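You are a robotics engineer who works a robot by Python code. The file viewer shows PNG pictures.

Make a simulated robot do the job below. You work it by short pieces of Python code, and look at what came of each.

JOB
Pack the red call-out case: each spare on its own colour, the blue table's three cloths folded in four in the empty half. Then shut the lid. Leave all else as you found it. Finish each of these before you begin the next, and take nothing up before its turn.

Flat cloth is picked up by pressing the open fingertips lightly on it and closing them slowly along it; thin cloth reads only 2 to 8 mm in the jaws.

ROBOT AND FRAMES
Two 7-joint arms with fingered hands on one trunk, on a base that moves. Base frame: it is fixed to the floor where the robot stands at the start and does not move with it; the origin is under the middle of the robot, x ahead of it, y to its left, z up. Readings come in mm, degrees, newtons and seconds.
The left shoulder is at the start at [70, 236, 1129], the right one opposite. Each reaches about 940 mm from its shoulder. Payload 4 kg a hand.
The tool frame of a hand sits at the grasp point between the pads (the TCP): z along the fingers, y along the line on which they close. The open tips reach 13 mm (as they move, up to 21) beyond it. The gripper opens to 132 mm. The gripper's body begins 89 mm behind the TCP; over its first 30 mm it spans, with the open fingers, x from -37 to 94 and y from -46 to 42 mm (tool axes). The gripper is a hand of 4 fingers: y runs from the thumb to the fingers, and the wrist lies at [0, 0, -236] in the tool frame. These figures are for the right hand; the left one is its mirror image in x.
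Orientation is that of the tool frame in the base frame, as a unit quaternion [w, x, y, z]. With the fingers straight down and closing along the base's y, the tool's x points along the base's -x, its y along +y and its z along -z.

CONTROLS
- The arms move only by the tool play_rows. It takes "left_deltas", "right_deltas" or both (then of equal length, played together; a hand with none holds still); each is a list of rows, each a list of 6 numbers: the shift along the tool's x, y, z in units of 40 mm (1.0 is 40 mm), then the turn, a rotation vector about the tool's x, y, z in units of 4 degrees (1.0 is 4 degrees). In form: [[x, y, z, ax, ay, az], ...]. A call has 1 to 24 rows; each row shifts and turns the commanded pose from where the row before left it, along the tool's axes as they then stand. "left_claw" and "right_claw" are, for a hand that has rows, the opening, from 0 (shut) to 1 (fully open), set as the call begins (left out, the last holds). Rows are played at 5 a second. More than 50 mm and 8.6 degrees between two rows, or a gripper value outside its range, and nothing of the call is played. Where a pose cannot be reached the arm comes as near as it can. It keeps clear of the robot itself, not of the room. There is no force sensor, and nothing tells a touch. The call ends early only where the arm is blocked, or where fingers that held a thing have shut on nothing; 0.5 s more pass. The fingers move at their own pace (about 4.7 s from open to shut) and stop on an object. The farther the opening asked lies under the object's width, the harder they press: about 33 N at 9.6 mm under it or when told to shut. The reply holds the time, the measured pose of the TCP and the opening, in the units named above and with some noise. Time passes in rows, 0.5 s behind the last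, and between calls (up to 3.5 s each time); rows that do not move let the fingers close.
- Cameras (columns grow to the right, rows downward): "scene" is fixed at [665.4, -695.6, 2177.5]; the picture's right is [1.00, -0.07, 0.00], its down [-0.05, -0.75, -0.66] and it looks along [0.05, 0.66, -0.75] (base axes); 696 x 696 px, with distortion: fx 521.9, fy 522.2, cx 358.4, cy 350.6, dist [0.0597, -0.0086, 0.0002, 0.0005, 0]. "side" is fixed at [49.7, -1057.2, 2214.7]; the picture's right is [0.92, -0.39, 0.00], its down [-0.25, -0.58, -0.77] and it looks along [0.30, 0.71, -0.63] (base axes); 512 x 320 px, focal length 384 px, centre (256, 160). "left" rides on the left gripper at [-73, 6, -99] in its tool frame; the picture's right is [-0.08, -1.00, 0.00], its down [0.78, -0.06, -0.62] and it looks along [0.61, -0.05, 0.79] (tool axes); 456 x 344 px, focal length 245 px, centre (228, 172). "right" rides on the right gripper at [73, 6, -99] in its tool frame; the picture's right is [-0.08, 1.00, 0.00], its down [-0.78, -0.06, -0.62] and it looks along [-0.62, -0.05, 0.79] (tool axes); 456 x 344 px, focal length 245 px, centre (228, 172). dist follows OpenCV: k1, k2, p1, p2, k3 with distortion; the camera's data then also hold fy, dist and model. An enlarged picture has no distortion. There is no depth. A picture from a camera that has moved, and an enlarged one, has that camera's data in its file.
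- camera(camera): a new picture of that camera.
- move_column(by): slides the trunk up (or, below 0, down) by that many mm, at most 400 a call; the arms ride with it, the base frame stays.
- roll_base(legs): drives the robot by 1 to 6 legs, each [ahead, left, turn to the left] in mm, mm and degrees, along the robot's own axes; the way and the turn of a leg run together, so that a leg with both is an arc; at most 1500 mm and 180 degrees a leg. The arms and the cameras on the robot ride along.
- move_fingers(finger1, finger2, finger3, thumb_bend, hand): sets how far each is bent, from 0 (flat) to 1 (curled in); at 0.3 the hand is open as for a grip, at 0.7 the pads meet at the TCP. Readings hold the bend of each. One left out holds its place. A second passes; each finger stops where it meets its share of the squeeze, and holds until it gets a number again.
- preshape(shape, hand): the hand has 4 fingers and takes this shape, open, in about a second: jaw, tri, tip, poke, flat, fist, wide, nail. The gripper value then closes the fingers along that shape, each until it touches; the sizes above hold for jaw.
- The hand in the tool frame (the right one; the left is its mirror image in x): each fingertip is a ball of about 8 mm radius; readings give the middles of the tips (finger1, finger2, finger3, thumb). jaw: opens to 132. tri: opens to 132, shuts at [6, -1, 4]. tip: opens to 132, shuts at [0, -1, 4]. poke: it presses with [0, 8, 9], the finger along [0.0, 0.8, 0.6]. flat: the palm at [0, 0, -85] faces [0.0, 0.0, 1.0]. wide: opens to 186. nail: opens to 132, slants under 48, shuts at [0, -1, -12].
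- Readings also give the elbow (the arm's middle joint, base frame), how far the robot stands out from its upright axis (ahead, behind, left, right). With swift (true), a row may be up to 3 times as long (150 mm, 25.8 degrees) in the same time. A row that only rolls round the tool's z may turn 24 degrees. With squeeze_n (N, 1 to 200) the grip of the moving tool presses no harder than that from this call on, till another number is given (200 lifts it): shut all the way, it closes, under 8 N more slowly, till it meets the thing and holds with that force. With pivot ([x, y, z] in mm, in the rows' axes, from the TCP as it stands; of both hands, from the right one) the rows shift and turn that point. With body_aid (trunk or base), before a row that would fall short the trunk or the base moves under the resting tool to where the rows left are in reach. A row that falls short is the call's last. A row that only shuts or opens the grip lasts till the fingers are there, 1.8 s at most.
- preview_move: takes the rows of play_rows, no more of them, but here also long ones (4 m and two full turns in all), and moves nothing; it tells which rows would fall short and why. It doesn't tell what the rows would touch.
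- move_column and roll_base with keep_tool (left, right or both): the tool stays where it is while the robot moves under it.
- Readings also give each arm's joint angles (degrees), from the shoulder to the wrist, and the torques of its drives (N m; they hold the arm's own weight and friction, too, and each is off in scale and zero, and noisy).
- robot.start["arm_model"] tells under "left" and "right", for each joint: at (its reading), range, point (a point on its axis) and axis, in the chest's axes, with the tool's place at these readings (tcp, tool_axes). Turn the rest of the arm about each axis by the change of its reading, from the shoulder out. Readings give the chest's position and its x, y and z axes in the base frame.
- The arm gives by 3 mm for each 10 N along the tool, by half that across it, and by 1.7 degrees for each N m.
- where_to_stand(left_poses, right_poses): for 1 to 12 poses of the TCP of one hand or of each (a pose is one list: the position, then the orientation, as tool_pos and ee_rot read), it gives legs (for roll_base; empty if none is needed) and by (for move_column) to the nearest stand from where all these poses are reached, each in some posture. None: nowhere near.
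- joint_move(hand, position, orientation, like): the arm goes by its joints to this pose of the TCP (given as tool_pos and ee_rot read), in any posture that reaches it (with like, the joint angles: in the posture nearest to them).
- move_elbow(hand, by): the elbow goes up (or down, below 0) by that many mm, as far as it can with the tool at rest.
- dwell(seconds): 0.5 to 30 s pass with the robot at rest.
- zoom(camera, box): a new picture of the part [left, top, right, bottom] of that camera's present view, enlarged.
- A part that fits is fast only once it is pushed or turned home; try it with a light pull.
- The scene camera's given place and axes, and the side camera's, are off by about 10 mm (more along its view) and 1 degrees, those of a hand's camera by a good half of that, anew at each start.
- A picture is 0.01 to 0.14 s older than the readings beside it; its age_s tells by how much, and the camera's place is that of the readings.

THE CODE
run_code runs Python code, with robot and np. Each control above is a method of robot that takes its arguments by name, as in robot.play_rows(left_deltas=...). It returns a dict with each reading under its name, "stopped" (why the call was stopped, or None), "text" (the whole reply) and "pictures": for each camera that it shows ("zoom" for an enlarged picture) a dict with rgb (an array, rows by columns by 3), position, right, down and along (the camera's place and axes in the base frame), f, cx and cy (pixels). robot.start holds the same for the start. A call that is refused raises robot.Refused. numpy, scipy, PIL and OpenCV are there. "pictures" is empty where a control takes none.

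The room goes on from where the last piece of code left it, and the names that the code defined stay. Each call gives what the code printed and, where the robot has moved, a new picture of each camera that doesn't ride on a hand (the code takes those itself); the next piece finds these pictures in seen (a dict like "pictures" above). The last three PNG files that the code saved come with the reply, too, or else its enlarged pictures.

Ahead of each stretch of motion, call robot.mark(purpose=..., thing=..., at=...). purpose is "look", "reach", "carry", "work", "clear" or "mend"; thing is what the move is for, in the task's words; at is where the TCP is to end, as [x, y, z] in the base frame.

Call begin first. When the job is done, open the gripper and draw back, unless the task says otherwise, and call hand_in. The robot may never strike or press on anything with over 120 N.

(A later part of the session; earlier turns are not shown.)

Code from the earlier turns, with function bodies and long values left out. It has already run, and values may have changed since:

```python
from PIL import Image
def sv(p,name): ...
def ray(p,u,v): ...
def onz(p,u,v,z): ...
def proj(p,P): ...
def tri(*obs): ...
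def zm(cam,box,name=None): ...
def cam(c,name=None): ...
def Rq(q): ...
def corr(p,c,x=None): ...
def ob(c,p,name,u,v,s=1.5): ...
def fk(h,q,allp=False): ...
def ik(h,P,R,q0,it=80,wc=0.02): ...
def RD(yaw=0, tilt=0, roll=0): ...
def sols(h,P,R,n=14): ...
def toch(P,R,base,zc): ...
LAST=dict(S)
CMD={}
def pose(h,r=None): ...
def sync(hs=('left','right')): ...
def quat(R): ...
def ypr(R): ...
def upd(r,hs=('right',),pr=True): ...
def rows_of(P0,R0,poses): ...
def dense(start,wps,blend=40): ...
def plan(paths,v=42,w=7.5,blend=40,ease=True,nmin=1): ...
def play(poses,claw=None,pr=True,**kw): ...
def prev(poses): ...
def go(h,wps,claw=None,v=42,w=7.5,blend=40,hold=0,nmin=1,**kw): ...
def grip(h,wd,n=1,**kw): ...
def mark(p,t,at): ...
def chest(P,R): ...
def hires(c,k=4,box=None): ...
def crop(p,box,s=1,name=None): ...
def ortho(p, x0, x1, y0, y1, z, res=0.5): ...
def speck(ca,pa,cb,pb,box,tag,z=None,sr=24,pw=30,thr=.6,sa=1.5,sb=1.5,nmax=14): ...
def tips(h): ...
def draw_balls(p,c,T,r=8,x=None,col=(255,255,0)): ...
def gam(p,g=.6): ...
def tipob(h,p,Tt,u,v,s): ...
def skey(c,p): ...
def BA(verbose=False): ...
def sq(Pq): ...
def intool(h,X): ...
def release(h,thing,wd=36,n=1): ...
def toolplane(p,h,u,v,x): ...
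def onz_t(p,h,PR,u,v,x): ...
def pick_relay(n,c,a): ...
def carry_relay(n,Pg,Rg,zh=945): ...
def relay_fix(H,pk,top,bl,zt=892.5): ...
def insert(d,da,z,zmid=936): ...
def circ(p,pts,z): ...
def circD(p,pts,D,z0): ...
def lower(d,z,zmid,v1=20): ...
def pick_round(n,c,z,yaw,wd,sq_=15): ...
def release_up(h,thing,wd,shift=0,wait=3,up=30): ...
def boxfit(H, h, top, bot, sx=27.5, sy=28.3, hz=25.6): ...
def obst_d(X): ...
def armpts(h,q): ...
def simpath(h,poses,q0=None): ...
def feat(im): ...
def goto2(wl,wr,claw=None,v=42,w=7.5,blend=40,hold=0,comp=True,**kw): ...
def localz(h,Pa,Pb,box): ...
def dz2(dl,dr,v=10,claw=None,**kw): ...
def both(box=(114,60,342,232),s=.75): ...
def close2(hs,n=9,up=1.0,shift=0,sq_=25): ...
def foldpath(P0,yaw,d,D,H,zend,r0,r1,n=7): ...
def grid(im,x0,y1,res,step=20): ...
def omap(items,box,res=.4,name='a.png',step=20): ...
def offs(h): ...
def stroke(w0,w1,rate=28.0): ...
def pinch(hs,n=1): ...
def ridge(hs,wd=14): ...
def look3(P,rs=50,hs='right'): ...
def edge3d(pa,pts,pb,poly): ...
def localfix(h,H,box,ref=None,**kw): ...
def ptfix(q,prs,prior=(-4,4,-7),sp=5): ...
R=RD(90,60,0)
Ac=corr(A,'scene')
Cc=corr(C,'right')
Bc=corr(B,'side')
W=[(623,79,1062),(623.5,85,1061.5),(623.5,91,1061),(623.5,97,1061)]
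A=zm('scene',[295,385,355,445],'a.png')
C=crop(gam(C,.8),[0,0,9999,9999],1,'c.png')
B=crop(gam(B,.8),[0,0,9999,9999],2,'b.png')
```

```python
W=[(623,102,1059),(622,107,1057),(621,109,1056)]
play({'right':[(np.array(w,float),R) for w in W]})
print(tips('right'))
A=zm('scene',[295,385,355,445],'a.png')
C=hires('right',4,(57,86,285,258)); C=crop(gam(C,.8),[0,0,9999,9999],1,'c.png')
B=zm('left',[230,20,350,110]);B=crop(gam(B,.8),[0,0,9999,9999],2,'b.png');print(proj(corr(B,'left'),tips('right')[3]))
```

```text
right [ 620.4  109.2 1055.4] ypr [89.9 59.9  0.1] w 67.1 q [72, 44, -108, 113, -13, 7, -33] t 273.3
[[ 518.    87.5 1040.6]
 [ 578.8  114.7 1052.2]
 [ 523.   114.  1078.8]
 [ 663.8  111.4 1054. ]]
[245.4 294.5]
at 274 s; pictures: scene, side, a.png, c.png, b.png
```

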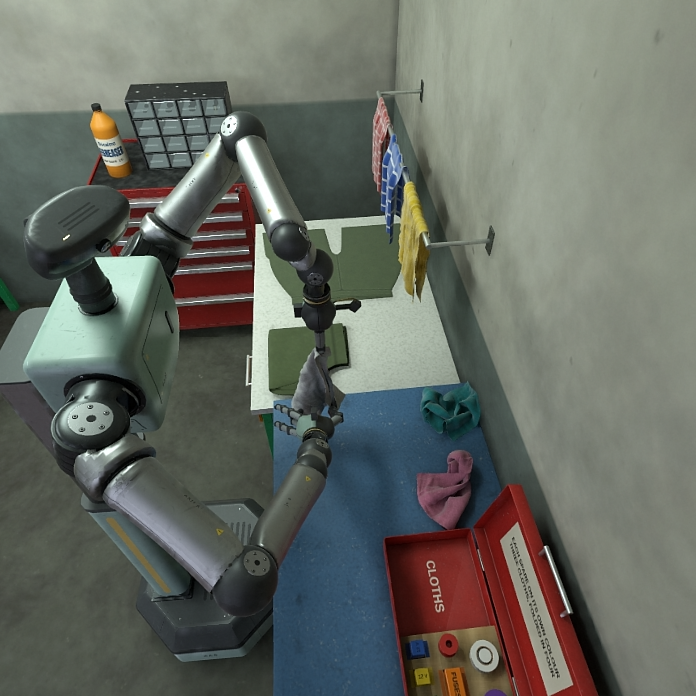

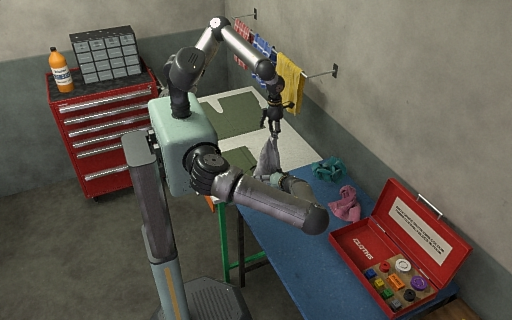

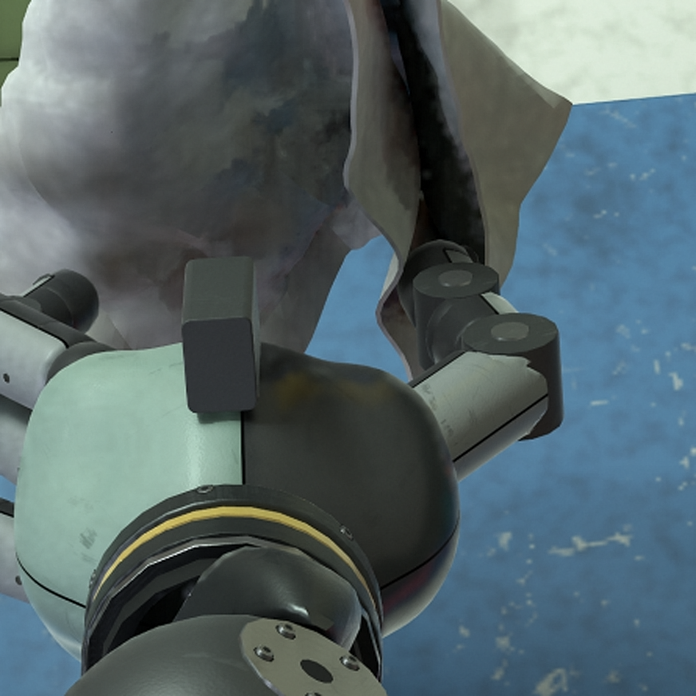

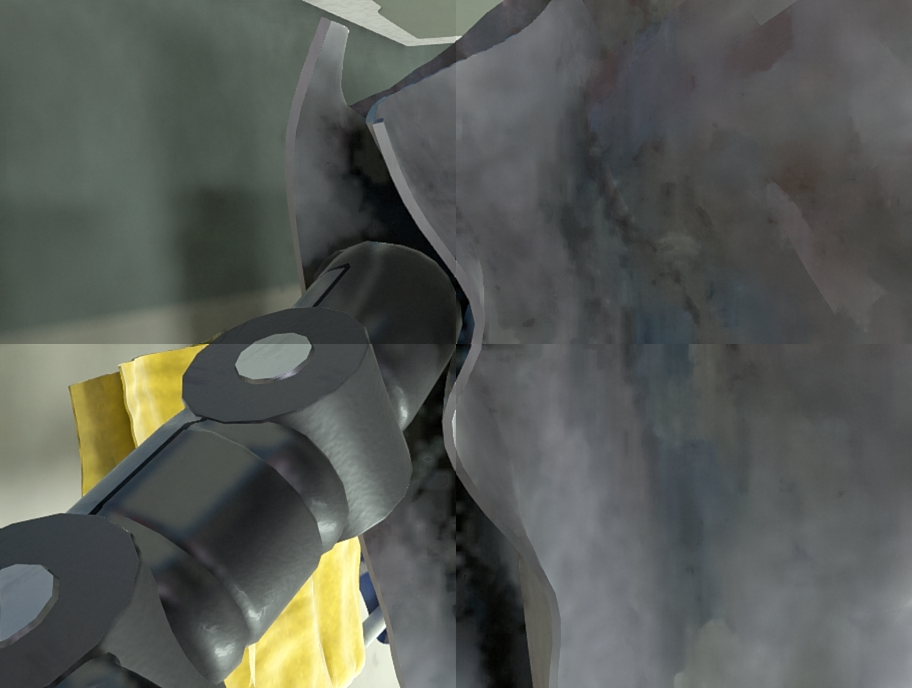

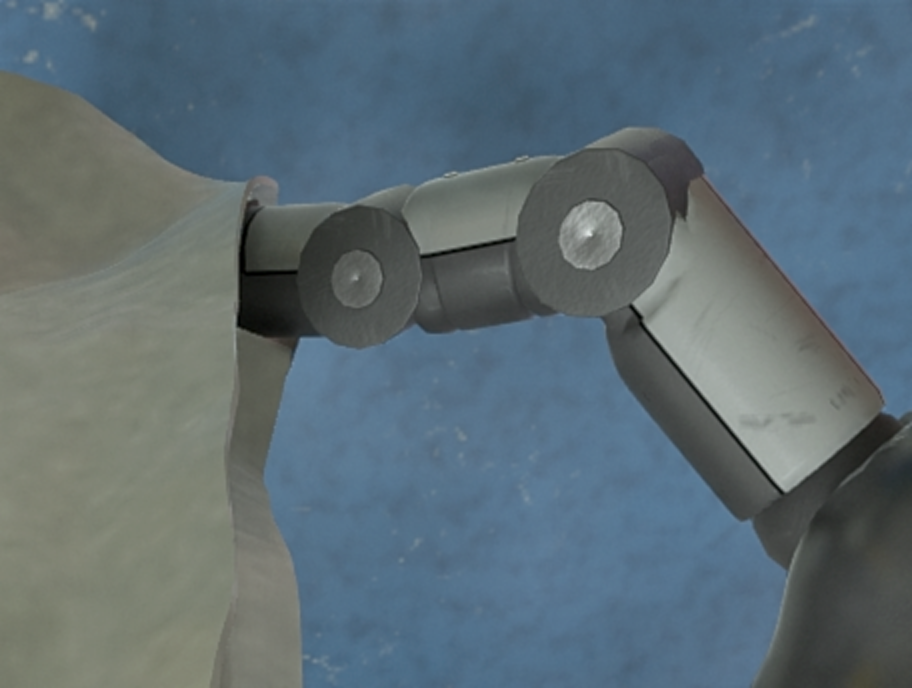

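```python
P0=CMD['right'][0].copy();P1=P0+[12,1,-1]
play({'right':[(P0+(P1-P0)*t,R) for t in np.linspace(0,1,8)[1:]]},{'right':26})
print(tips('right'))
A=zm('scene',[295,385,355,445],'a.png')
C=hires('right',4,(114,86,342,258)); C=crop(gam(C,.8),[0,0,9999,9999],1,'c.png')
B=zm('left',[230,20,350,110]);B=crop(gam(B,.8),[0,0,9999,9999],2,'b.png');print(proj(corr(B,'left'),tips('right')[[1,3]]))
```

```text
right [ 632.7  109.7 1054.1] ypr [89.9 59.9  0.1] w 25.5 q [72, 43, -108, 111, -14, 9, -32] t 276.4
[[ 533.1   90.  1039.2]
 [ 612.5  113.9 1051.6]
 [ 534.   114.1 1078.4]
 [ 655.3  113.3 1052.2]]
[[186.1 602.6]
 [224.9 347.4]]
at 277 s; pictures: scene, side, a.png, c.png, b.png
```

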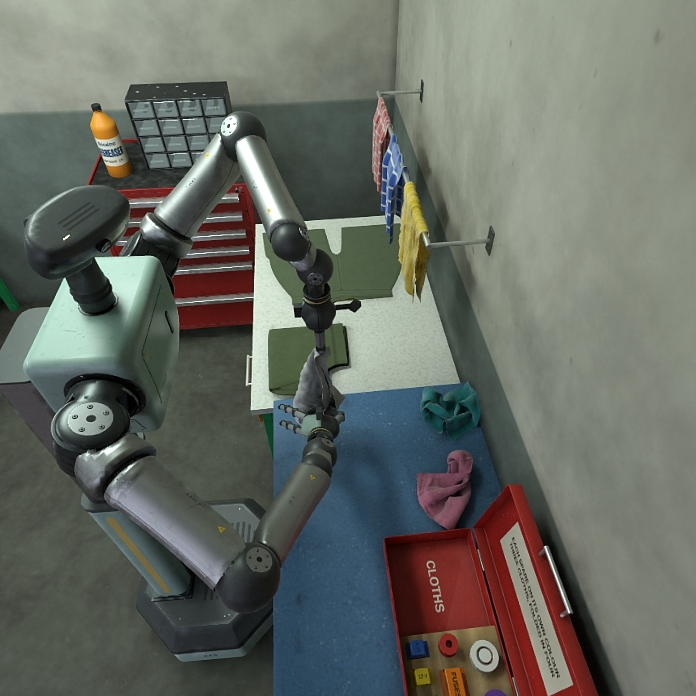

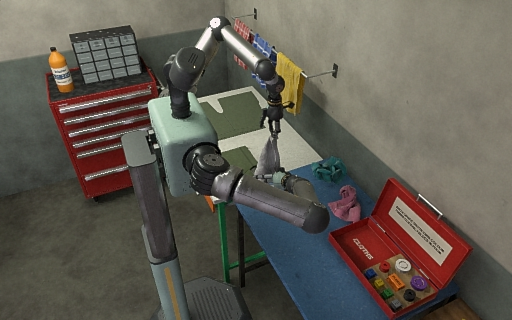

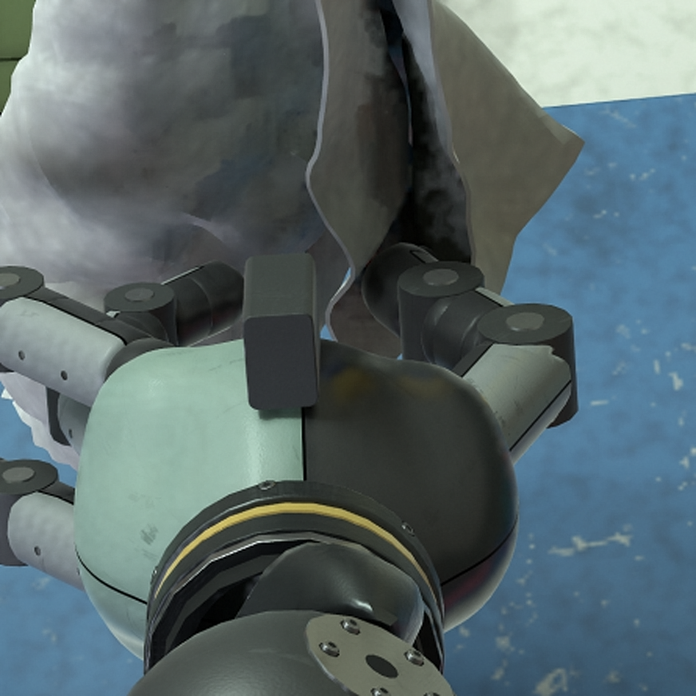

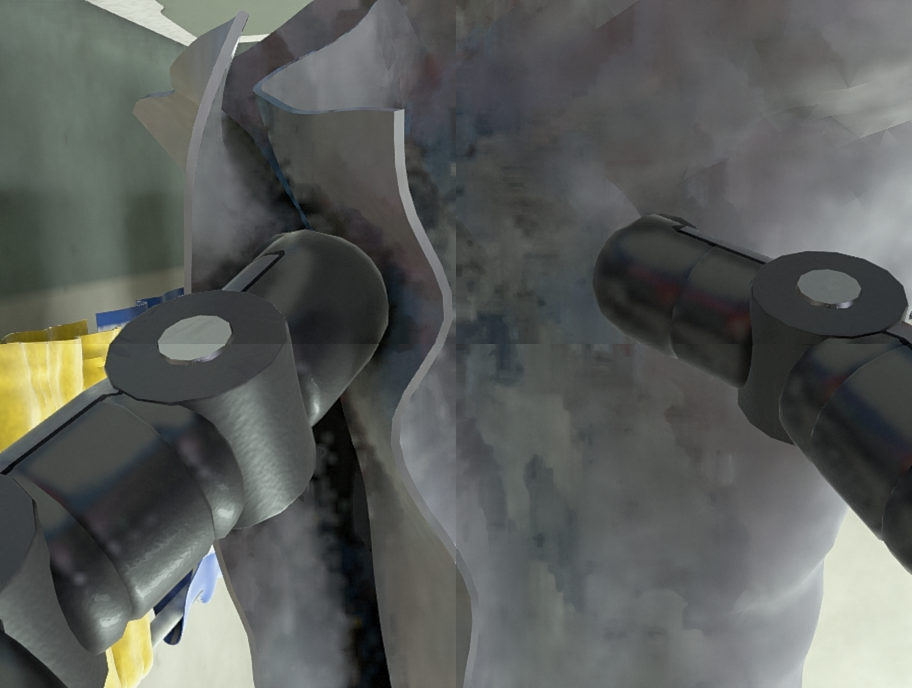

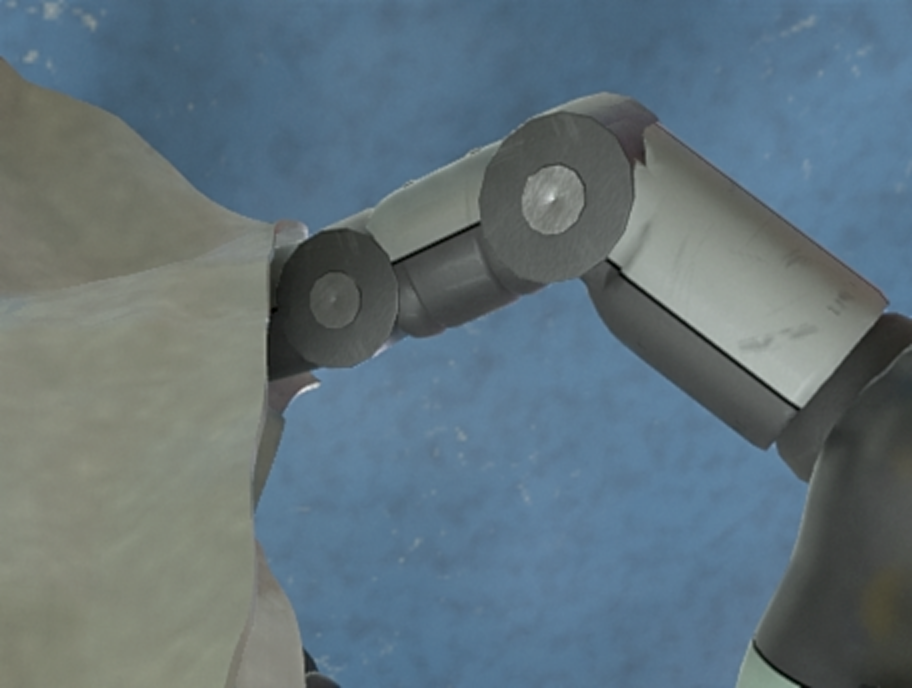

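```python
P0=CMD['right'][0].copy();P1=P0+[8,0,-1]
play({'right':[(P0+(P1-P0)*t,R) for t in (.25,.5,.75,1,1,1,1)]},{'right':0},squeeze_n=12)
print(LAST['right_fingertips'])
A=zm('scene',[295,385,355,445],'a.png')
C=hires('right',4,(114,86,342,258)); C=crop(gam(C,.8),[0,0,9999,9999],1,'c.png')
```

```text
right [ 640.6  110.1 1053.4] ypr [89.9 59.9  0.1] w 0.0 q [72, 42, -107, 109, -14, 10, -32] t 278.5
[[23.3, 96.6, -6.7], [-0.1, 7.5, 6.8], [-21.7, 97.9, -8.1], [-0.4, -10.4, 4.3]]
at 279 s; pictures: scene, side, a.png, c.png
```

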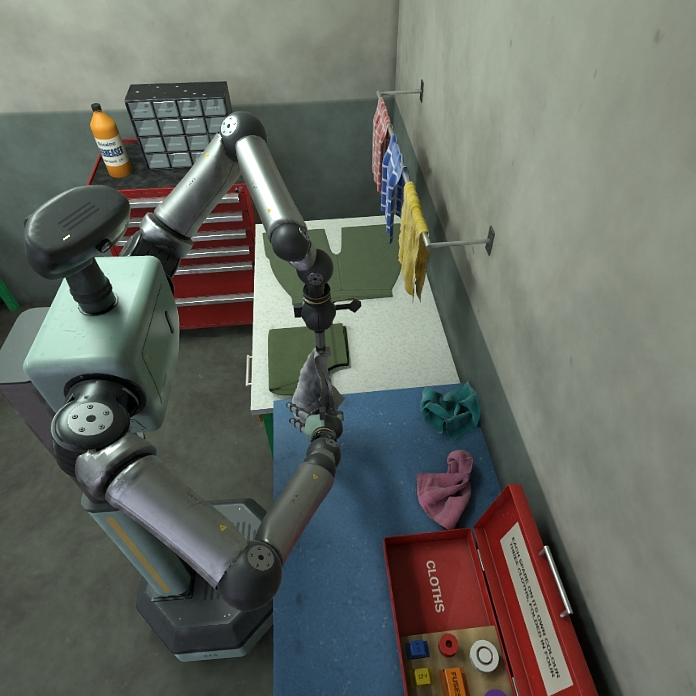

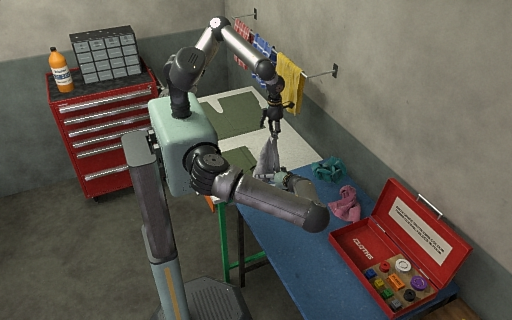

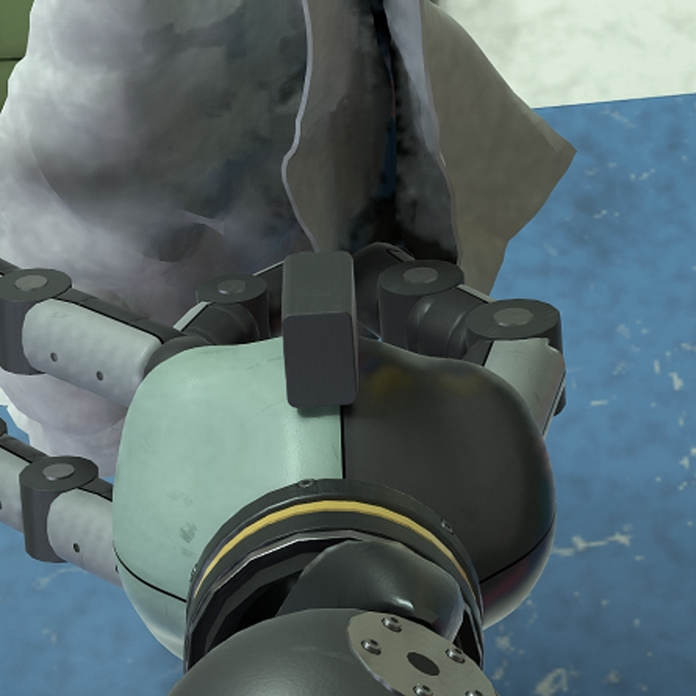

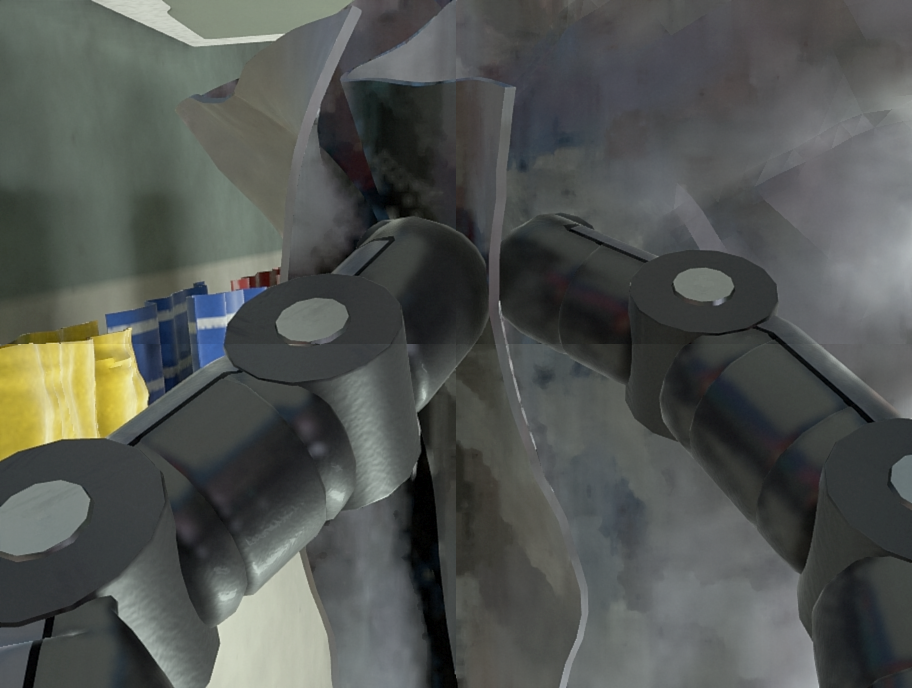

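```python
L0=CMD['left'][0].copy();R0=CMD['right'][0].copy();L1=np.array([720,195,1190.])
d0=R0-L0;th0=np.arctan2(-d0[2],-d0[1]);D0=np.hypot(d0[1],d0[2]);print(np.degrees(th0),D0)
wl=[];wr=[]
for t in np.linspace(0,1,9)[1:]:
    Lp=L0+(L1-L0)*np.array([t*t,t,t*t]);th=th0*(1-t);D=D0+(210-D0)*t
    wl.append((Lp,RD(90*t,0,0)));wr.append((Lp+[d0[0]*(1-t)-25*np.sin(np.pi*t),-D*np.cos(th),-D*np.sin(th)],RD(90,60*(1-t),0)))
p=plan({'left':wl,'right':wr},v=22,w=7,blend=10);print(len(p['left']),prev(p)[:200])
mark('work','white cloth: spread it between both hands',wr[-1][0])
if prev(p).startswith('every'):
    play(p);print(LAST['left_fingertips'],LAST['right_fingertips'])
    A=zm('scene',[270,330,410,470],'a.png');B=zm('side',[230,110,390,210]);B=crop(gam(B,.8),[0,0,9999,9999],2,'b.png')
    Image.fromarray(np.hstack([cam('left')['rgb'],cam('right')['rgb']])).save('c.png')
```

```text
79.26562220650852 214.75800334329801
14 every row is in reach
left fingertips at the last pose, as now bent (base frame): [[642.0, 217.0, 1186.0], [713.0, 194.0, 1183.0], [642.0, 171.0, 1186.0], [730.0, 194.0, 1185.0]]
right fingertips at t
left [ 720.3  194.3 1189.9] ypr [89.7 -0.1 -0.1] w 0.0 q [122, 26, -121, 105, -68, 23, -14] t 283.0
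right [ 719.9  -13.8 1189.6] ypr [90.  -0.3 -0.2] w 0.0 q [118, 17, -114, 98, -71, 23, -11] t 283.0
[[-23.3, 79.0, 3.7], [-0.3, 6.3, 7.5], [23.2, 78.5, 4.3], [0.1, -8.8, 3.9]] [[22.9, 85.5, 1.7], [-0.1, 7.5, 6.8], [-23.2, 78.3, 3.8], [-0.4, -10.4, 4.3]]
at 284 s; pictures: scene, side, a.png, b.png, c.png
```

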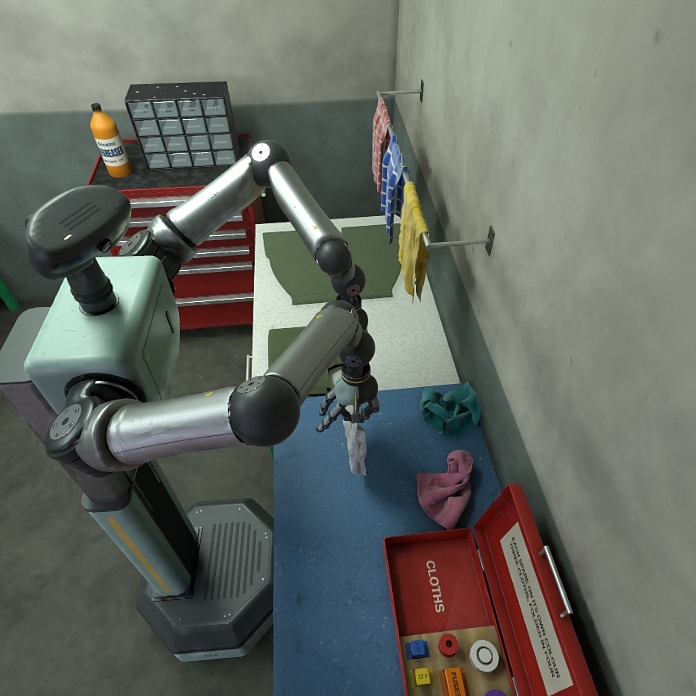

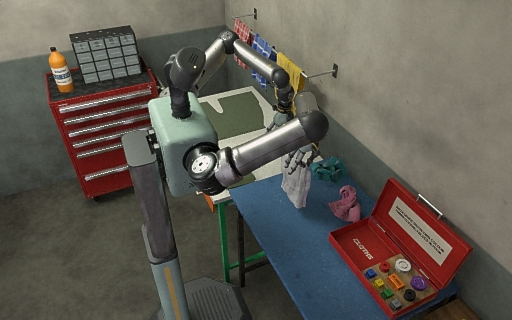

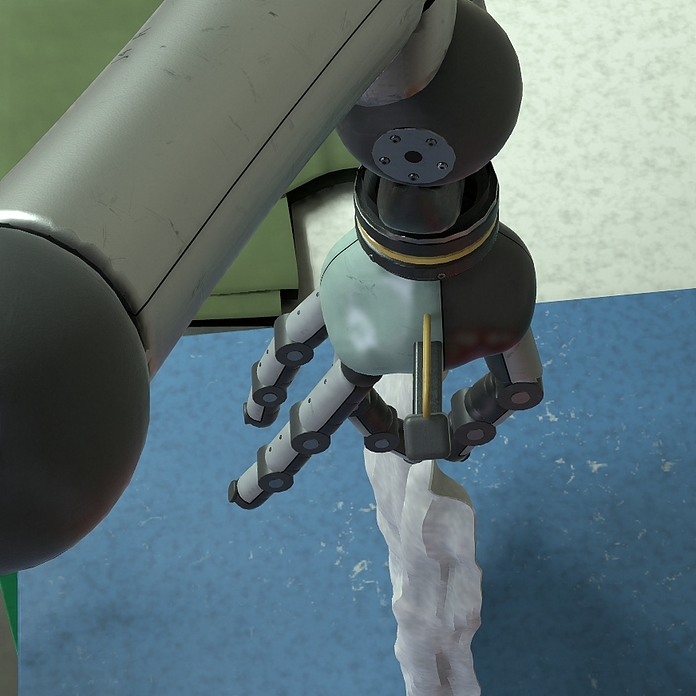

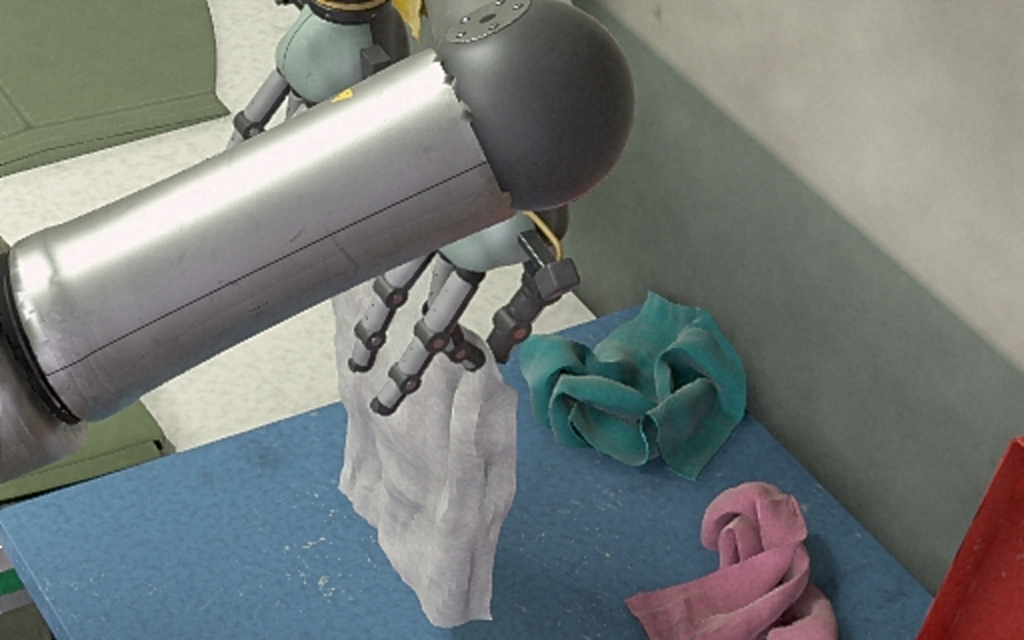

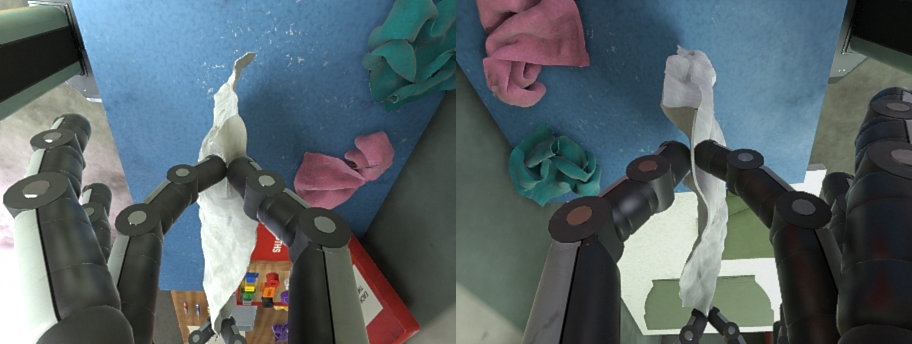

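```python
HL=hires('left',4,(114,0,342,344));HR=hires('right',4,(114,0,342,344))
a=crop(HL,[0,0,9999,9999],.7,'a.png');b=crop(HR,[0,0,9999,9999],.7,'b.png')
```

```text
at 286 s; pictures: a.png, b.png
```

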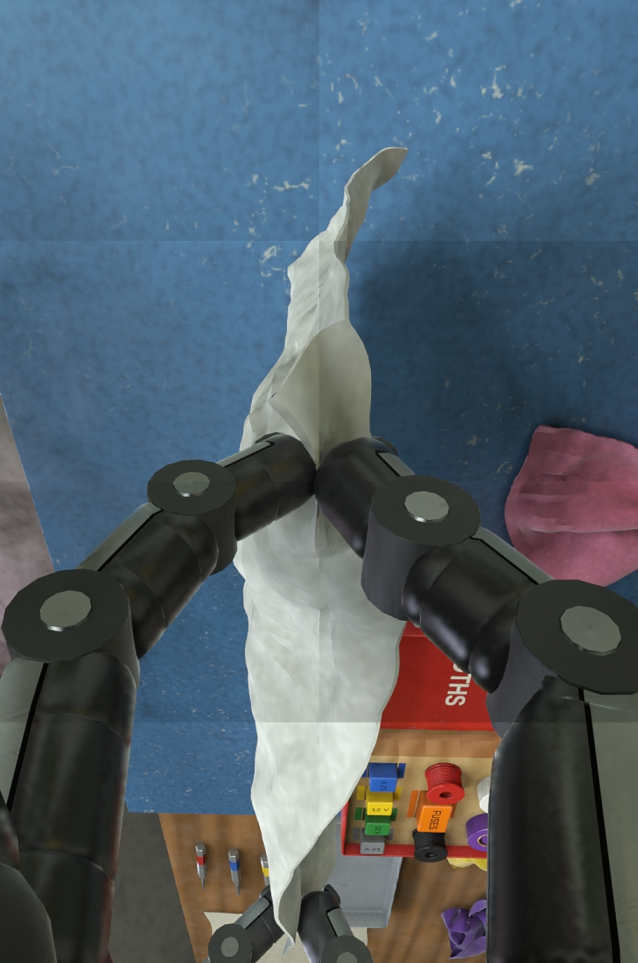

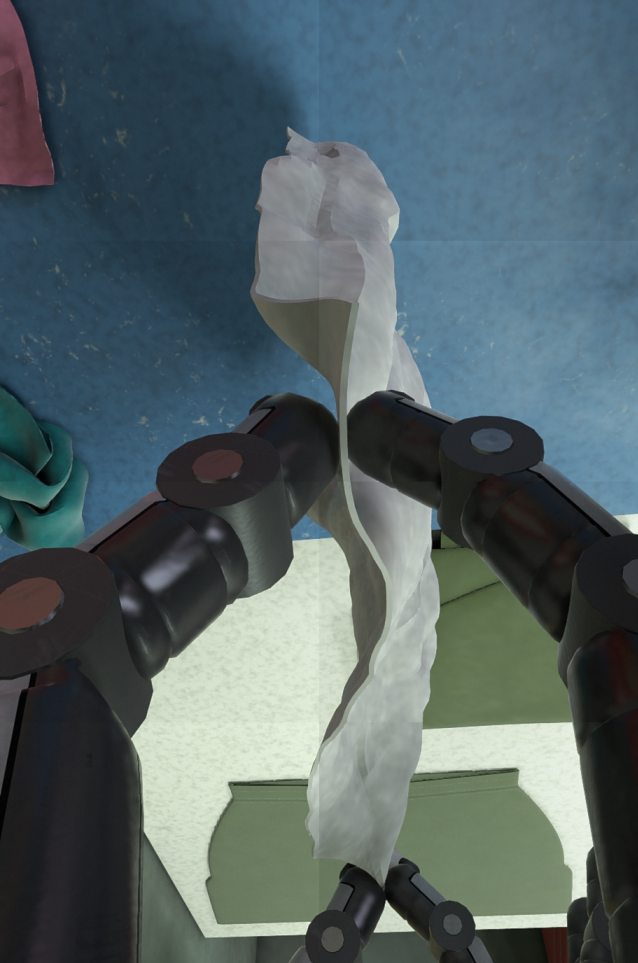

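```python
def pair(pts,yl,yr,dzl=0,Rl=None,Rr=None,dxl=0):
    return {'left':[(np.array([x+dxl,yl,z+dzl],float),RD(90,0,r)) for x,z,r in pts],'right':[(np.array([x,yr,z],float),RD(90,0,r)) for x,z,r in pts]}
pts=[(820,1150,6),(790,1105,4),(720,1050,0),(650,1010,0)]
W=pair(pts,207,-20)
p=plan(W,v=18,w=6,blend=20);print(len(p['left']),prev(p)[:300])
```

```text
19 every row is in reach
left fingertips at the last pose, as now bent (base frame): [[572.0, 229.0, 1006.0], [643.0, 206.0, 1003.0], [572.0, 183.0, 1006.0], [659.0, 206.0, 1006.0]]
right fingertips at the last pose, as now bent (base frame): [[565.0, -44.0, 1009.0], [642.0, -21.0, 1003.0], [572.0, 2.0
at 286 s; pictures: scene, side
```

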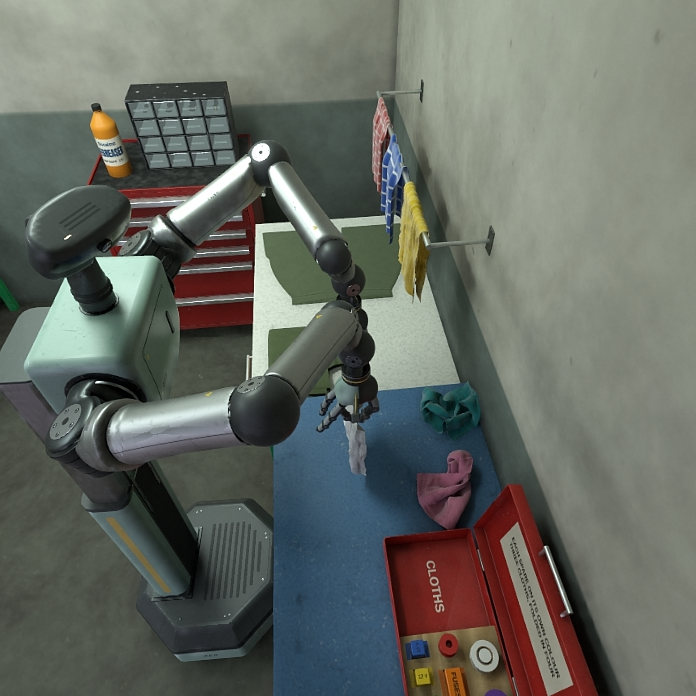

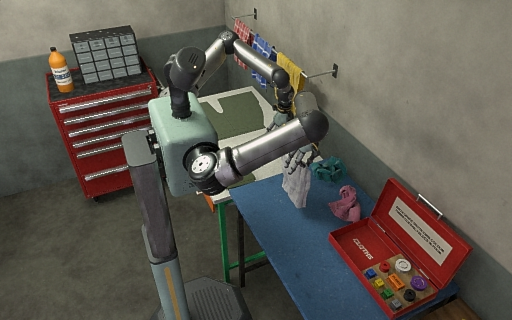

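```python
mark('work','white cloth: lay the lower half on the table',(650,-20,1010))
W=pair([(825,1150,6)],205,-20,dzl=3,dxl=3)
play(plan(W,v=18,w=6));print(LAST['left_fingertips'],LAST['right_fingertips'])
HL=hires('left',4,(114,0,342,344));HR=hires('right',4,(114,0,342,344))
a=crop(HL,[0,0,9999,9999],.7,'a.png');b=crop(HR,[0,0,9999,9999],.7,'b.png')
B=zm('side',[250,130,378,230]);B=crop(gam(B,.8),[0,0,9999,9999],2,'c.png')
```

```text
left [ 827.8  203.9 1152.9] ypr [90.  -0.3  6.2] w 0.0 q [115, 20, -125, 85, -63, 20, -26] t 288.4
right [ 825.4  -19.7 1149.9] ypr [90.  -0.3  6.2] w 0.0 q [111, 10, -121, 78, -66, 20, -22] t 288.4
[[-23.3, 79.0, 3.7], [-0.3, 6.3, 7.5], [23.2, 78.5, 4.3], [0.1, -8.8, 3.9]] [[22.9, 85.5, 1.7], [-0.1, 7.5, 6.8], [-23.2, 78.3, 3.8], [-0.4, -10.4, 4.3]]
at 291 s; pictures: scene, side, a.png, b.png, c.png
```

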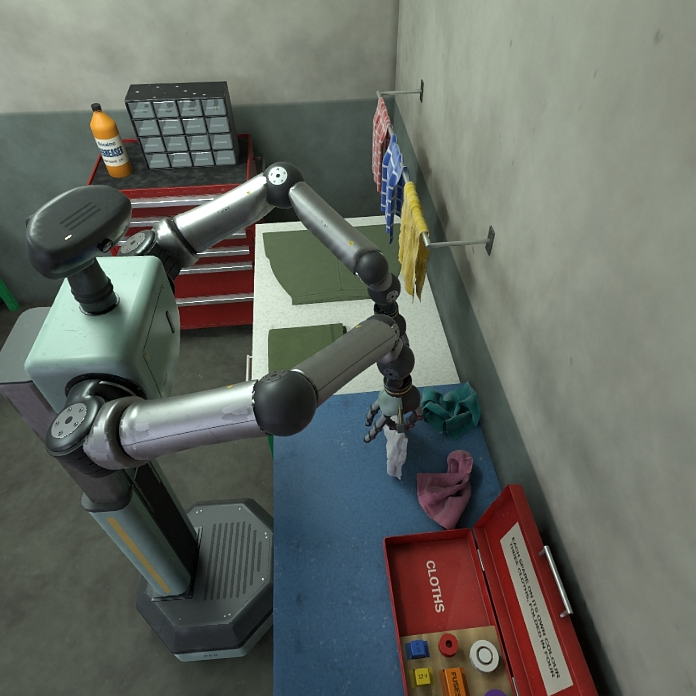

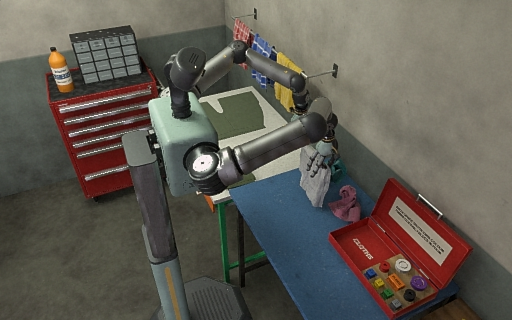

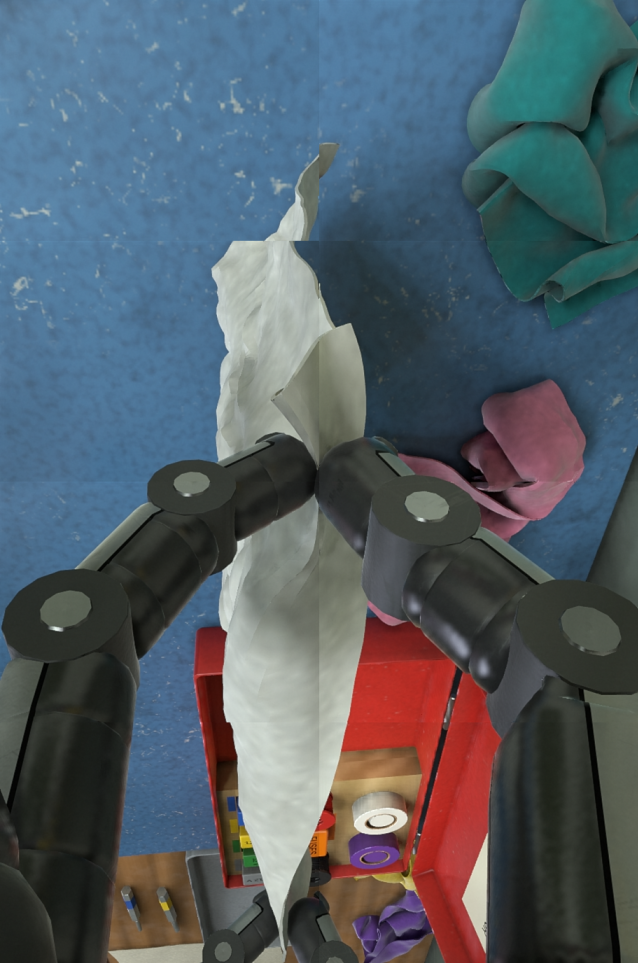

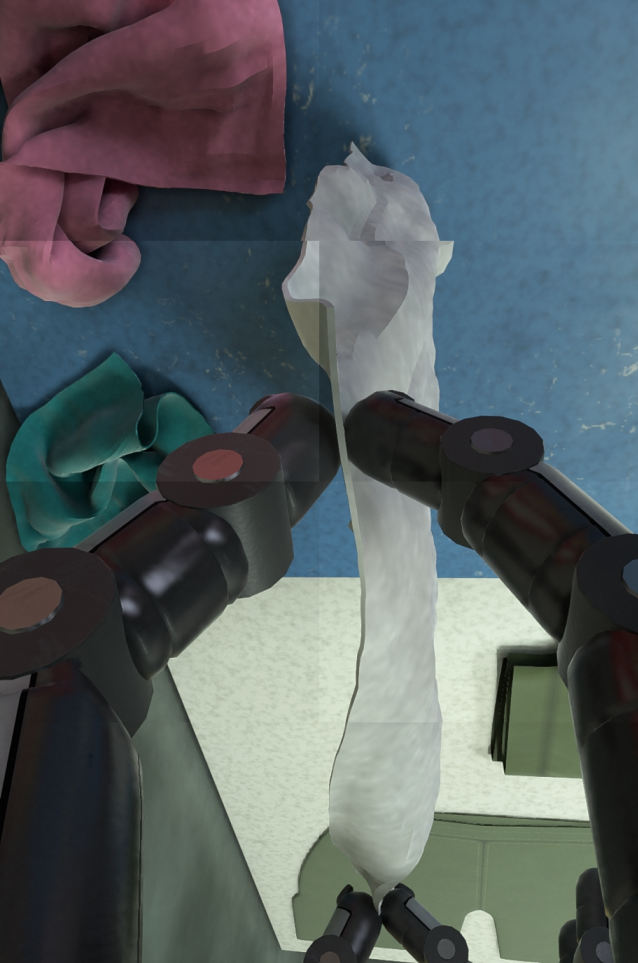

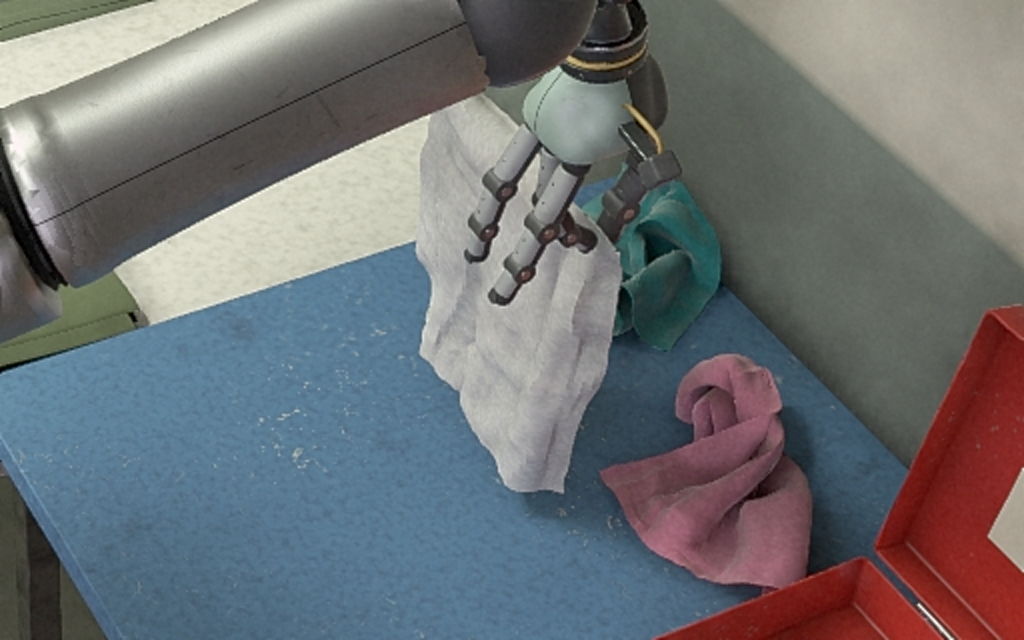

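```python
W=pair([(800,1122,5),(765,1090,3),(700,1040,0),(625,1000,0)],205,-21,dzl=3,dxl=3)
play(plan(W,v=16,w=6,blend=20));print(LAST['left_fingertips'],LAST['right_fingertips'])
A=zm('scene',[275,360,425,510],'a.png')
HL=hires('left',2);HR=hires('right',2);sv(HL,'b.png');sv(HR,'c.png')
```

```text
left [ 628.   203.2 1003.1] ypr [89.9  0.   0.2] w 0.0 q [100, 30, -125, 116, -59, -5, -7] t 297.2
right [625.3 -21.6 999.9] ypr [89.8 -0.2  0.1] w 0.0 q [98, 18, -122, 111, -59, -3, 0] t 297.2
[[-23.3, 79.0, 3.7], [-0.3, 6.3, 7.5], [23.2, 78.5, 4.3], [0.1, -8.8, 3.9]] [[22.9, 85.5, 1.7], [-0.1, 7.5, 6.8], [-23.2, 78.3, 3.8], [-0.4, -10.4, 4.3]]
at 297 s; pictures: scene, side, a.png, b.png, c.png
```

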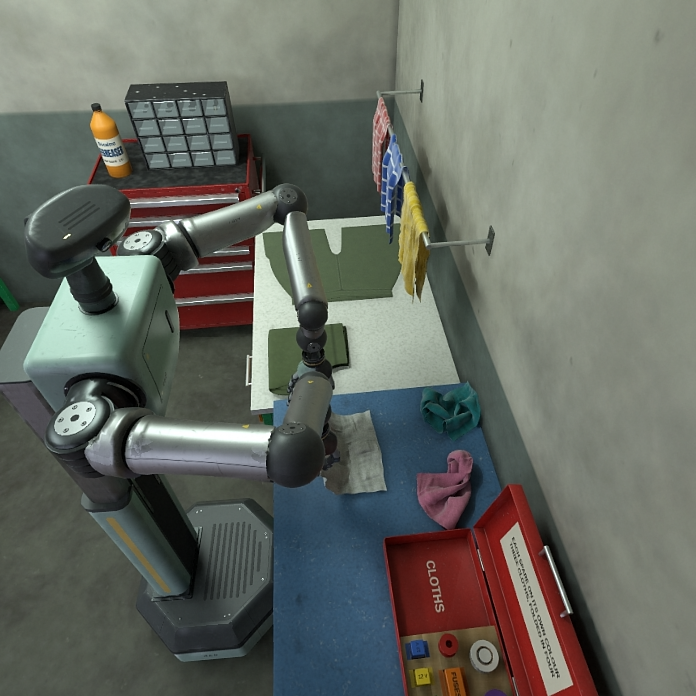

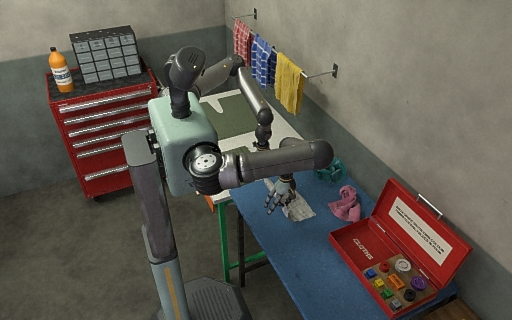

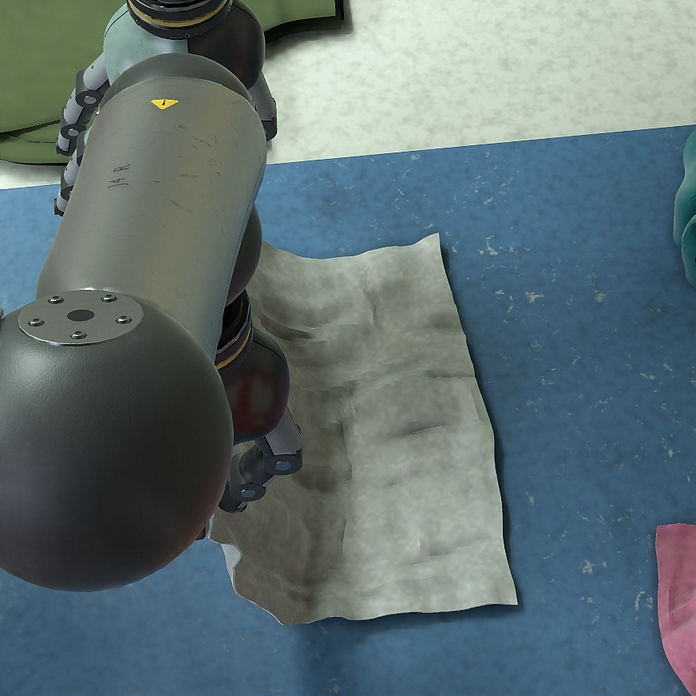

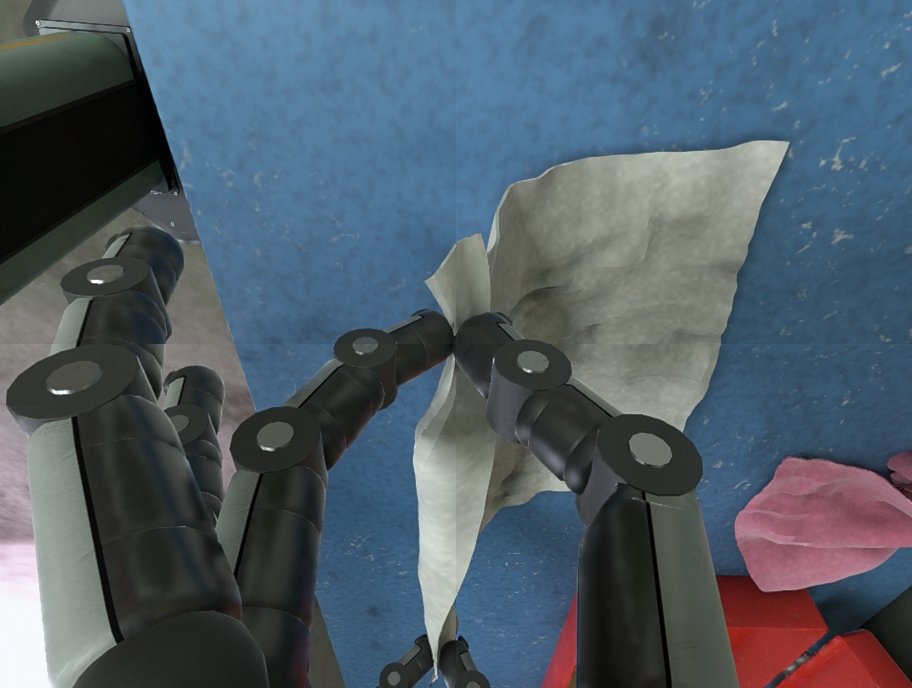

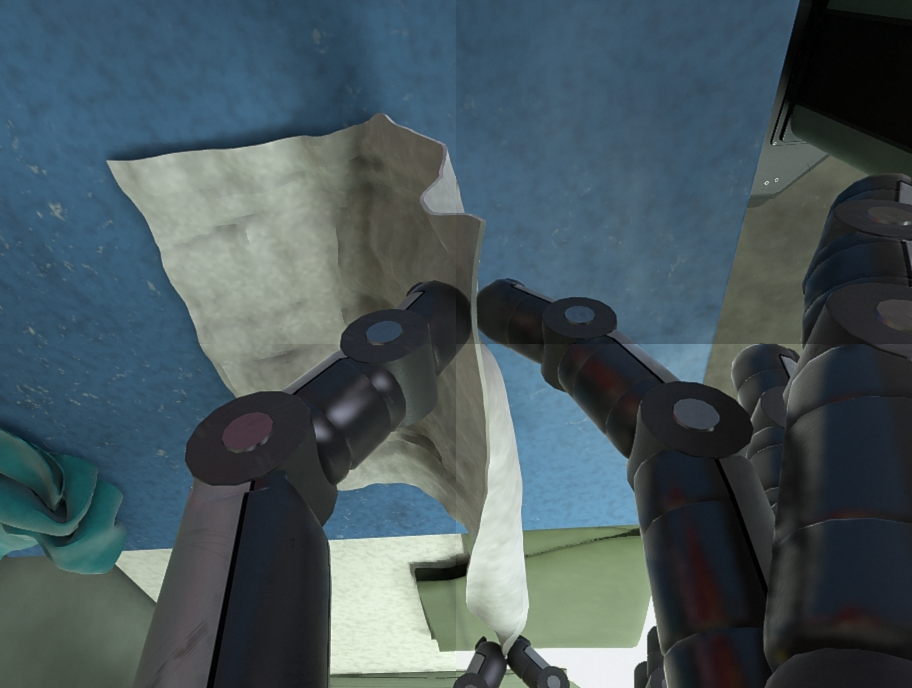

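```python
Ac=corr(A,'scene');Lc=corr(HL,'left');Rc=corr(HR,'right')
print('scene',onz(Ac,439,233,858),onz(Ac,517,604,858))
print('left',onz(Lc,788,142,863),'right',onz(Rc,107,161,858))
print(tri((Ac,439,233),(Lc,788,142)),tri((Ac,517,604),(Rc,107,161)))
print('left side edge',[onz(Lc,u,v,863) for u,v in [(700,150),(600,156)]],'right side',[onz(Rc,u,v,858) for u,v in [(200,151),(300,136)]])
print('right held corner',onz(Rc,484,221,pose('right')[0][2]+3)-pose('right')[0])
print('left held corner?',[onz(Lc,u,v,pose('left')[0][2]-20)-pose('left')[0] for u,v in [(482,234),(426,280)]])
```

```text
scene [776.5 239.5 858. ] [797.6 -30.  858. ]
left [785.1 230.7 863. ] right [800.7 -30.1 858. ]
(array([777.3, 231.7, 871.3]), [2.3, 2.3]) (array([797.4, -31.6, 862. ]), [0.5, 0.5])
left side edge [array([744.6, 224.4, 863. ]), array([697.2, 218.5, 863. ])] right side [array([753.3, -31. , 858. ]), array([703.3, -33.9, 858. ])]
right held corner [ -4.8 -28.5   3. ]
left held corner? [array([  6.1,  26.7, -20. ]), array([ -8.9,  11.2, -20. ])]
at 297 s; pictures: none, as the robot has not moved
```

```python
def arc2(P0,P1,r1,h=None,n=6,yaw=90,r0=0):
    out=[]
    for t in np.linspace(0,1,n+1)[1:]:
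        th=t*np.pi/2;f=np.sin(th)*.5+t*.5;g=(1-np.cos(th))*.5+t*.5
        P=np.array(P0,float);P[:2]+=(np.array(P1)[:2]-P[:2])*f;P[2]+=(P1[2]-P0[2])*g
        out.append((P,RD(yaw,0,r0+(r1-r0)*t)))
    return out
PL=np.array([748,210,896.]);PR=np.array([772,-9,889.])
mark('work','white cloth: fold in half',PR)
p=plan({'left':arc2(CMD['left'][0],PL,-14),'right':arc2(CMD['right'][0],PR,-14)},v=14,w=6,blend=10);print(len(p['left']),prev(p)[:30])
play(p);print(LAST['left_fingertips'],LAST['right_fingertips'])
A=zm('scene',[275,360,425,510],'a.png')
HL=hires('left',2);HR=hires('right',2);sv(HL,'b.png');sv(HR,'c.png')
```

```text
15 every row is in reach
left fin
left [748.3 207.8 896.2] ypr [ 89.8  -0.1 -13.6] w 0.0 q [82, 11, -126, 58, -62, 23, -39] t 301.4
right [772.3  -9.8 889.6] ypr [ 90.   -0.3 -13.8] w 0.0 q [77, -10, -137, 31, -62, 39, -39] t 301.4
  off by left [ 0.3 -2.2  0.2]
[[-23.3, 79.0, 3.7], [-0.3, 6.3, 7.5], [23.2, 78.5, 4.3], [0.1, -8.8, 3.9]] [[22.9, 85.8, 1.1], [-0.1, 7.5, 6.8], [-23.2, 78.3, 3.8], [0.3, -9.3, 6.2]]
at 301 s; pictures: scene, side, a.png, b.png, c.png
```

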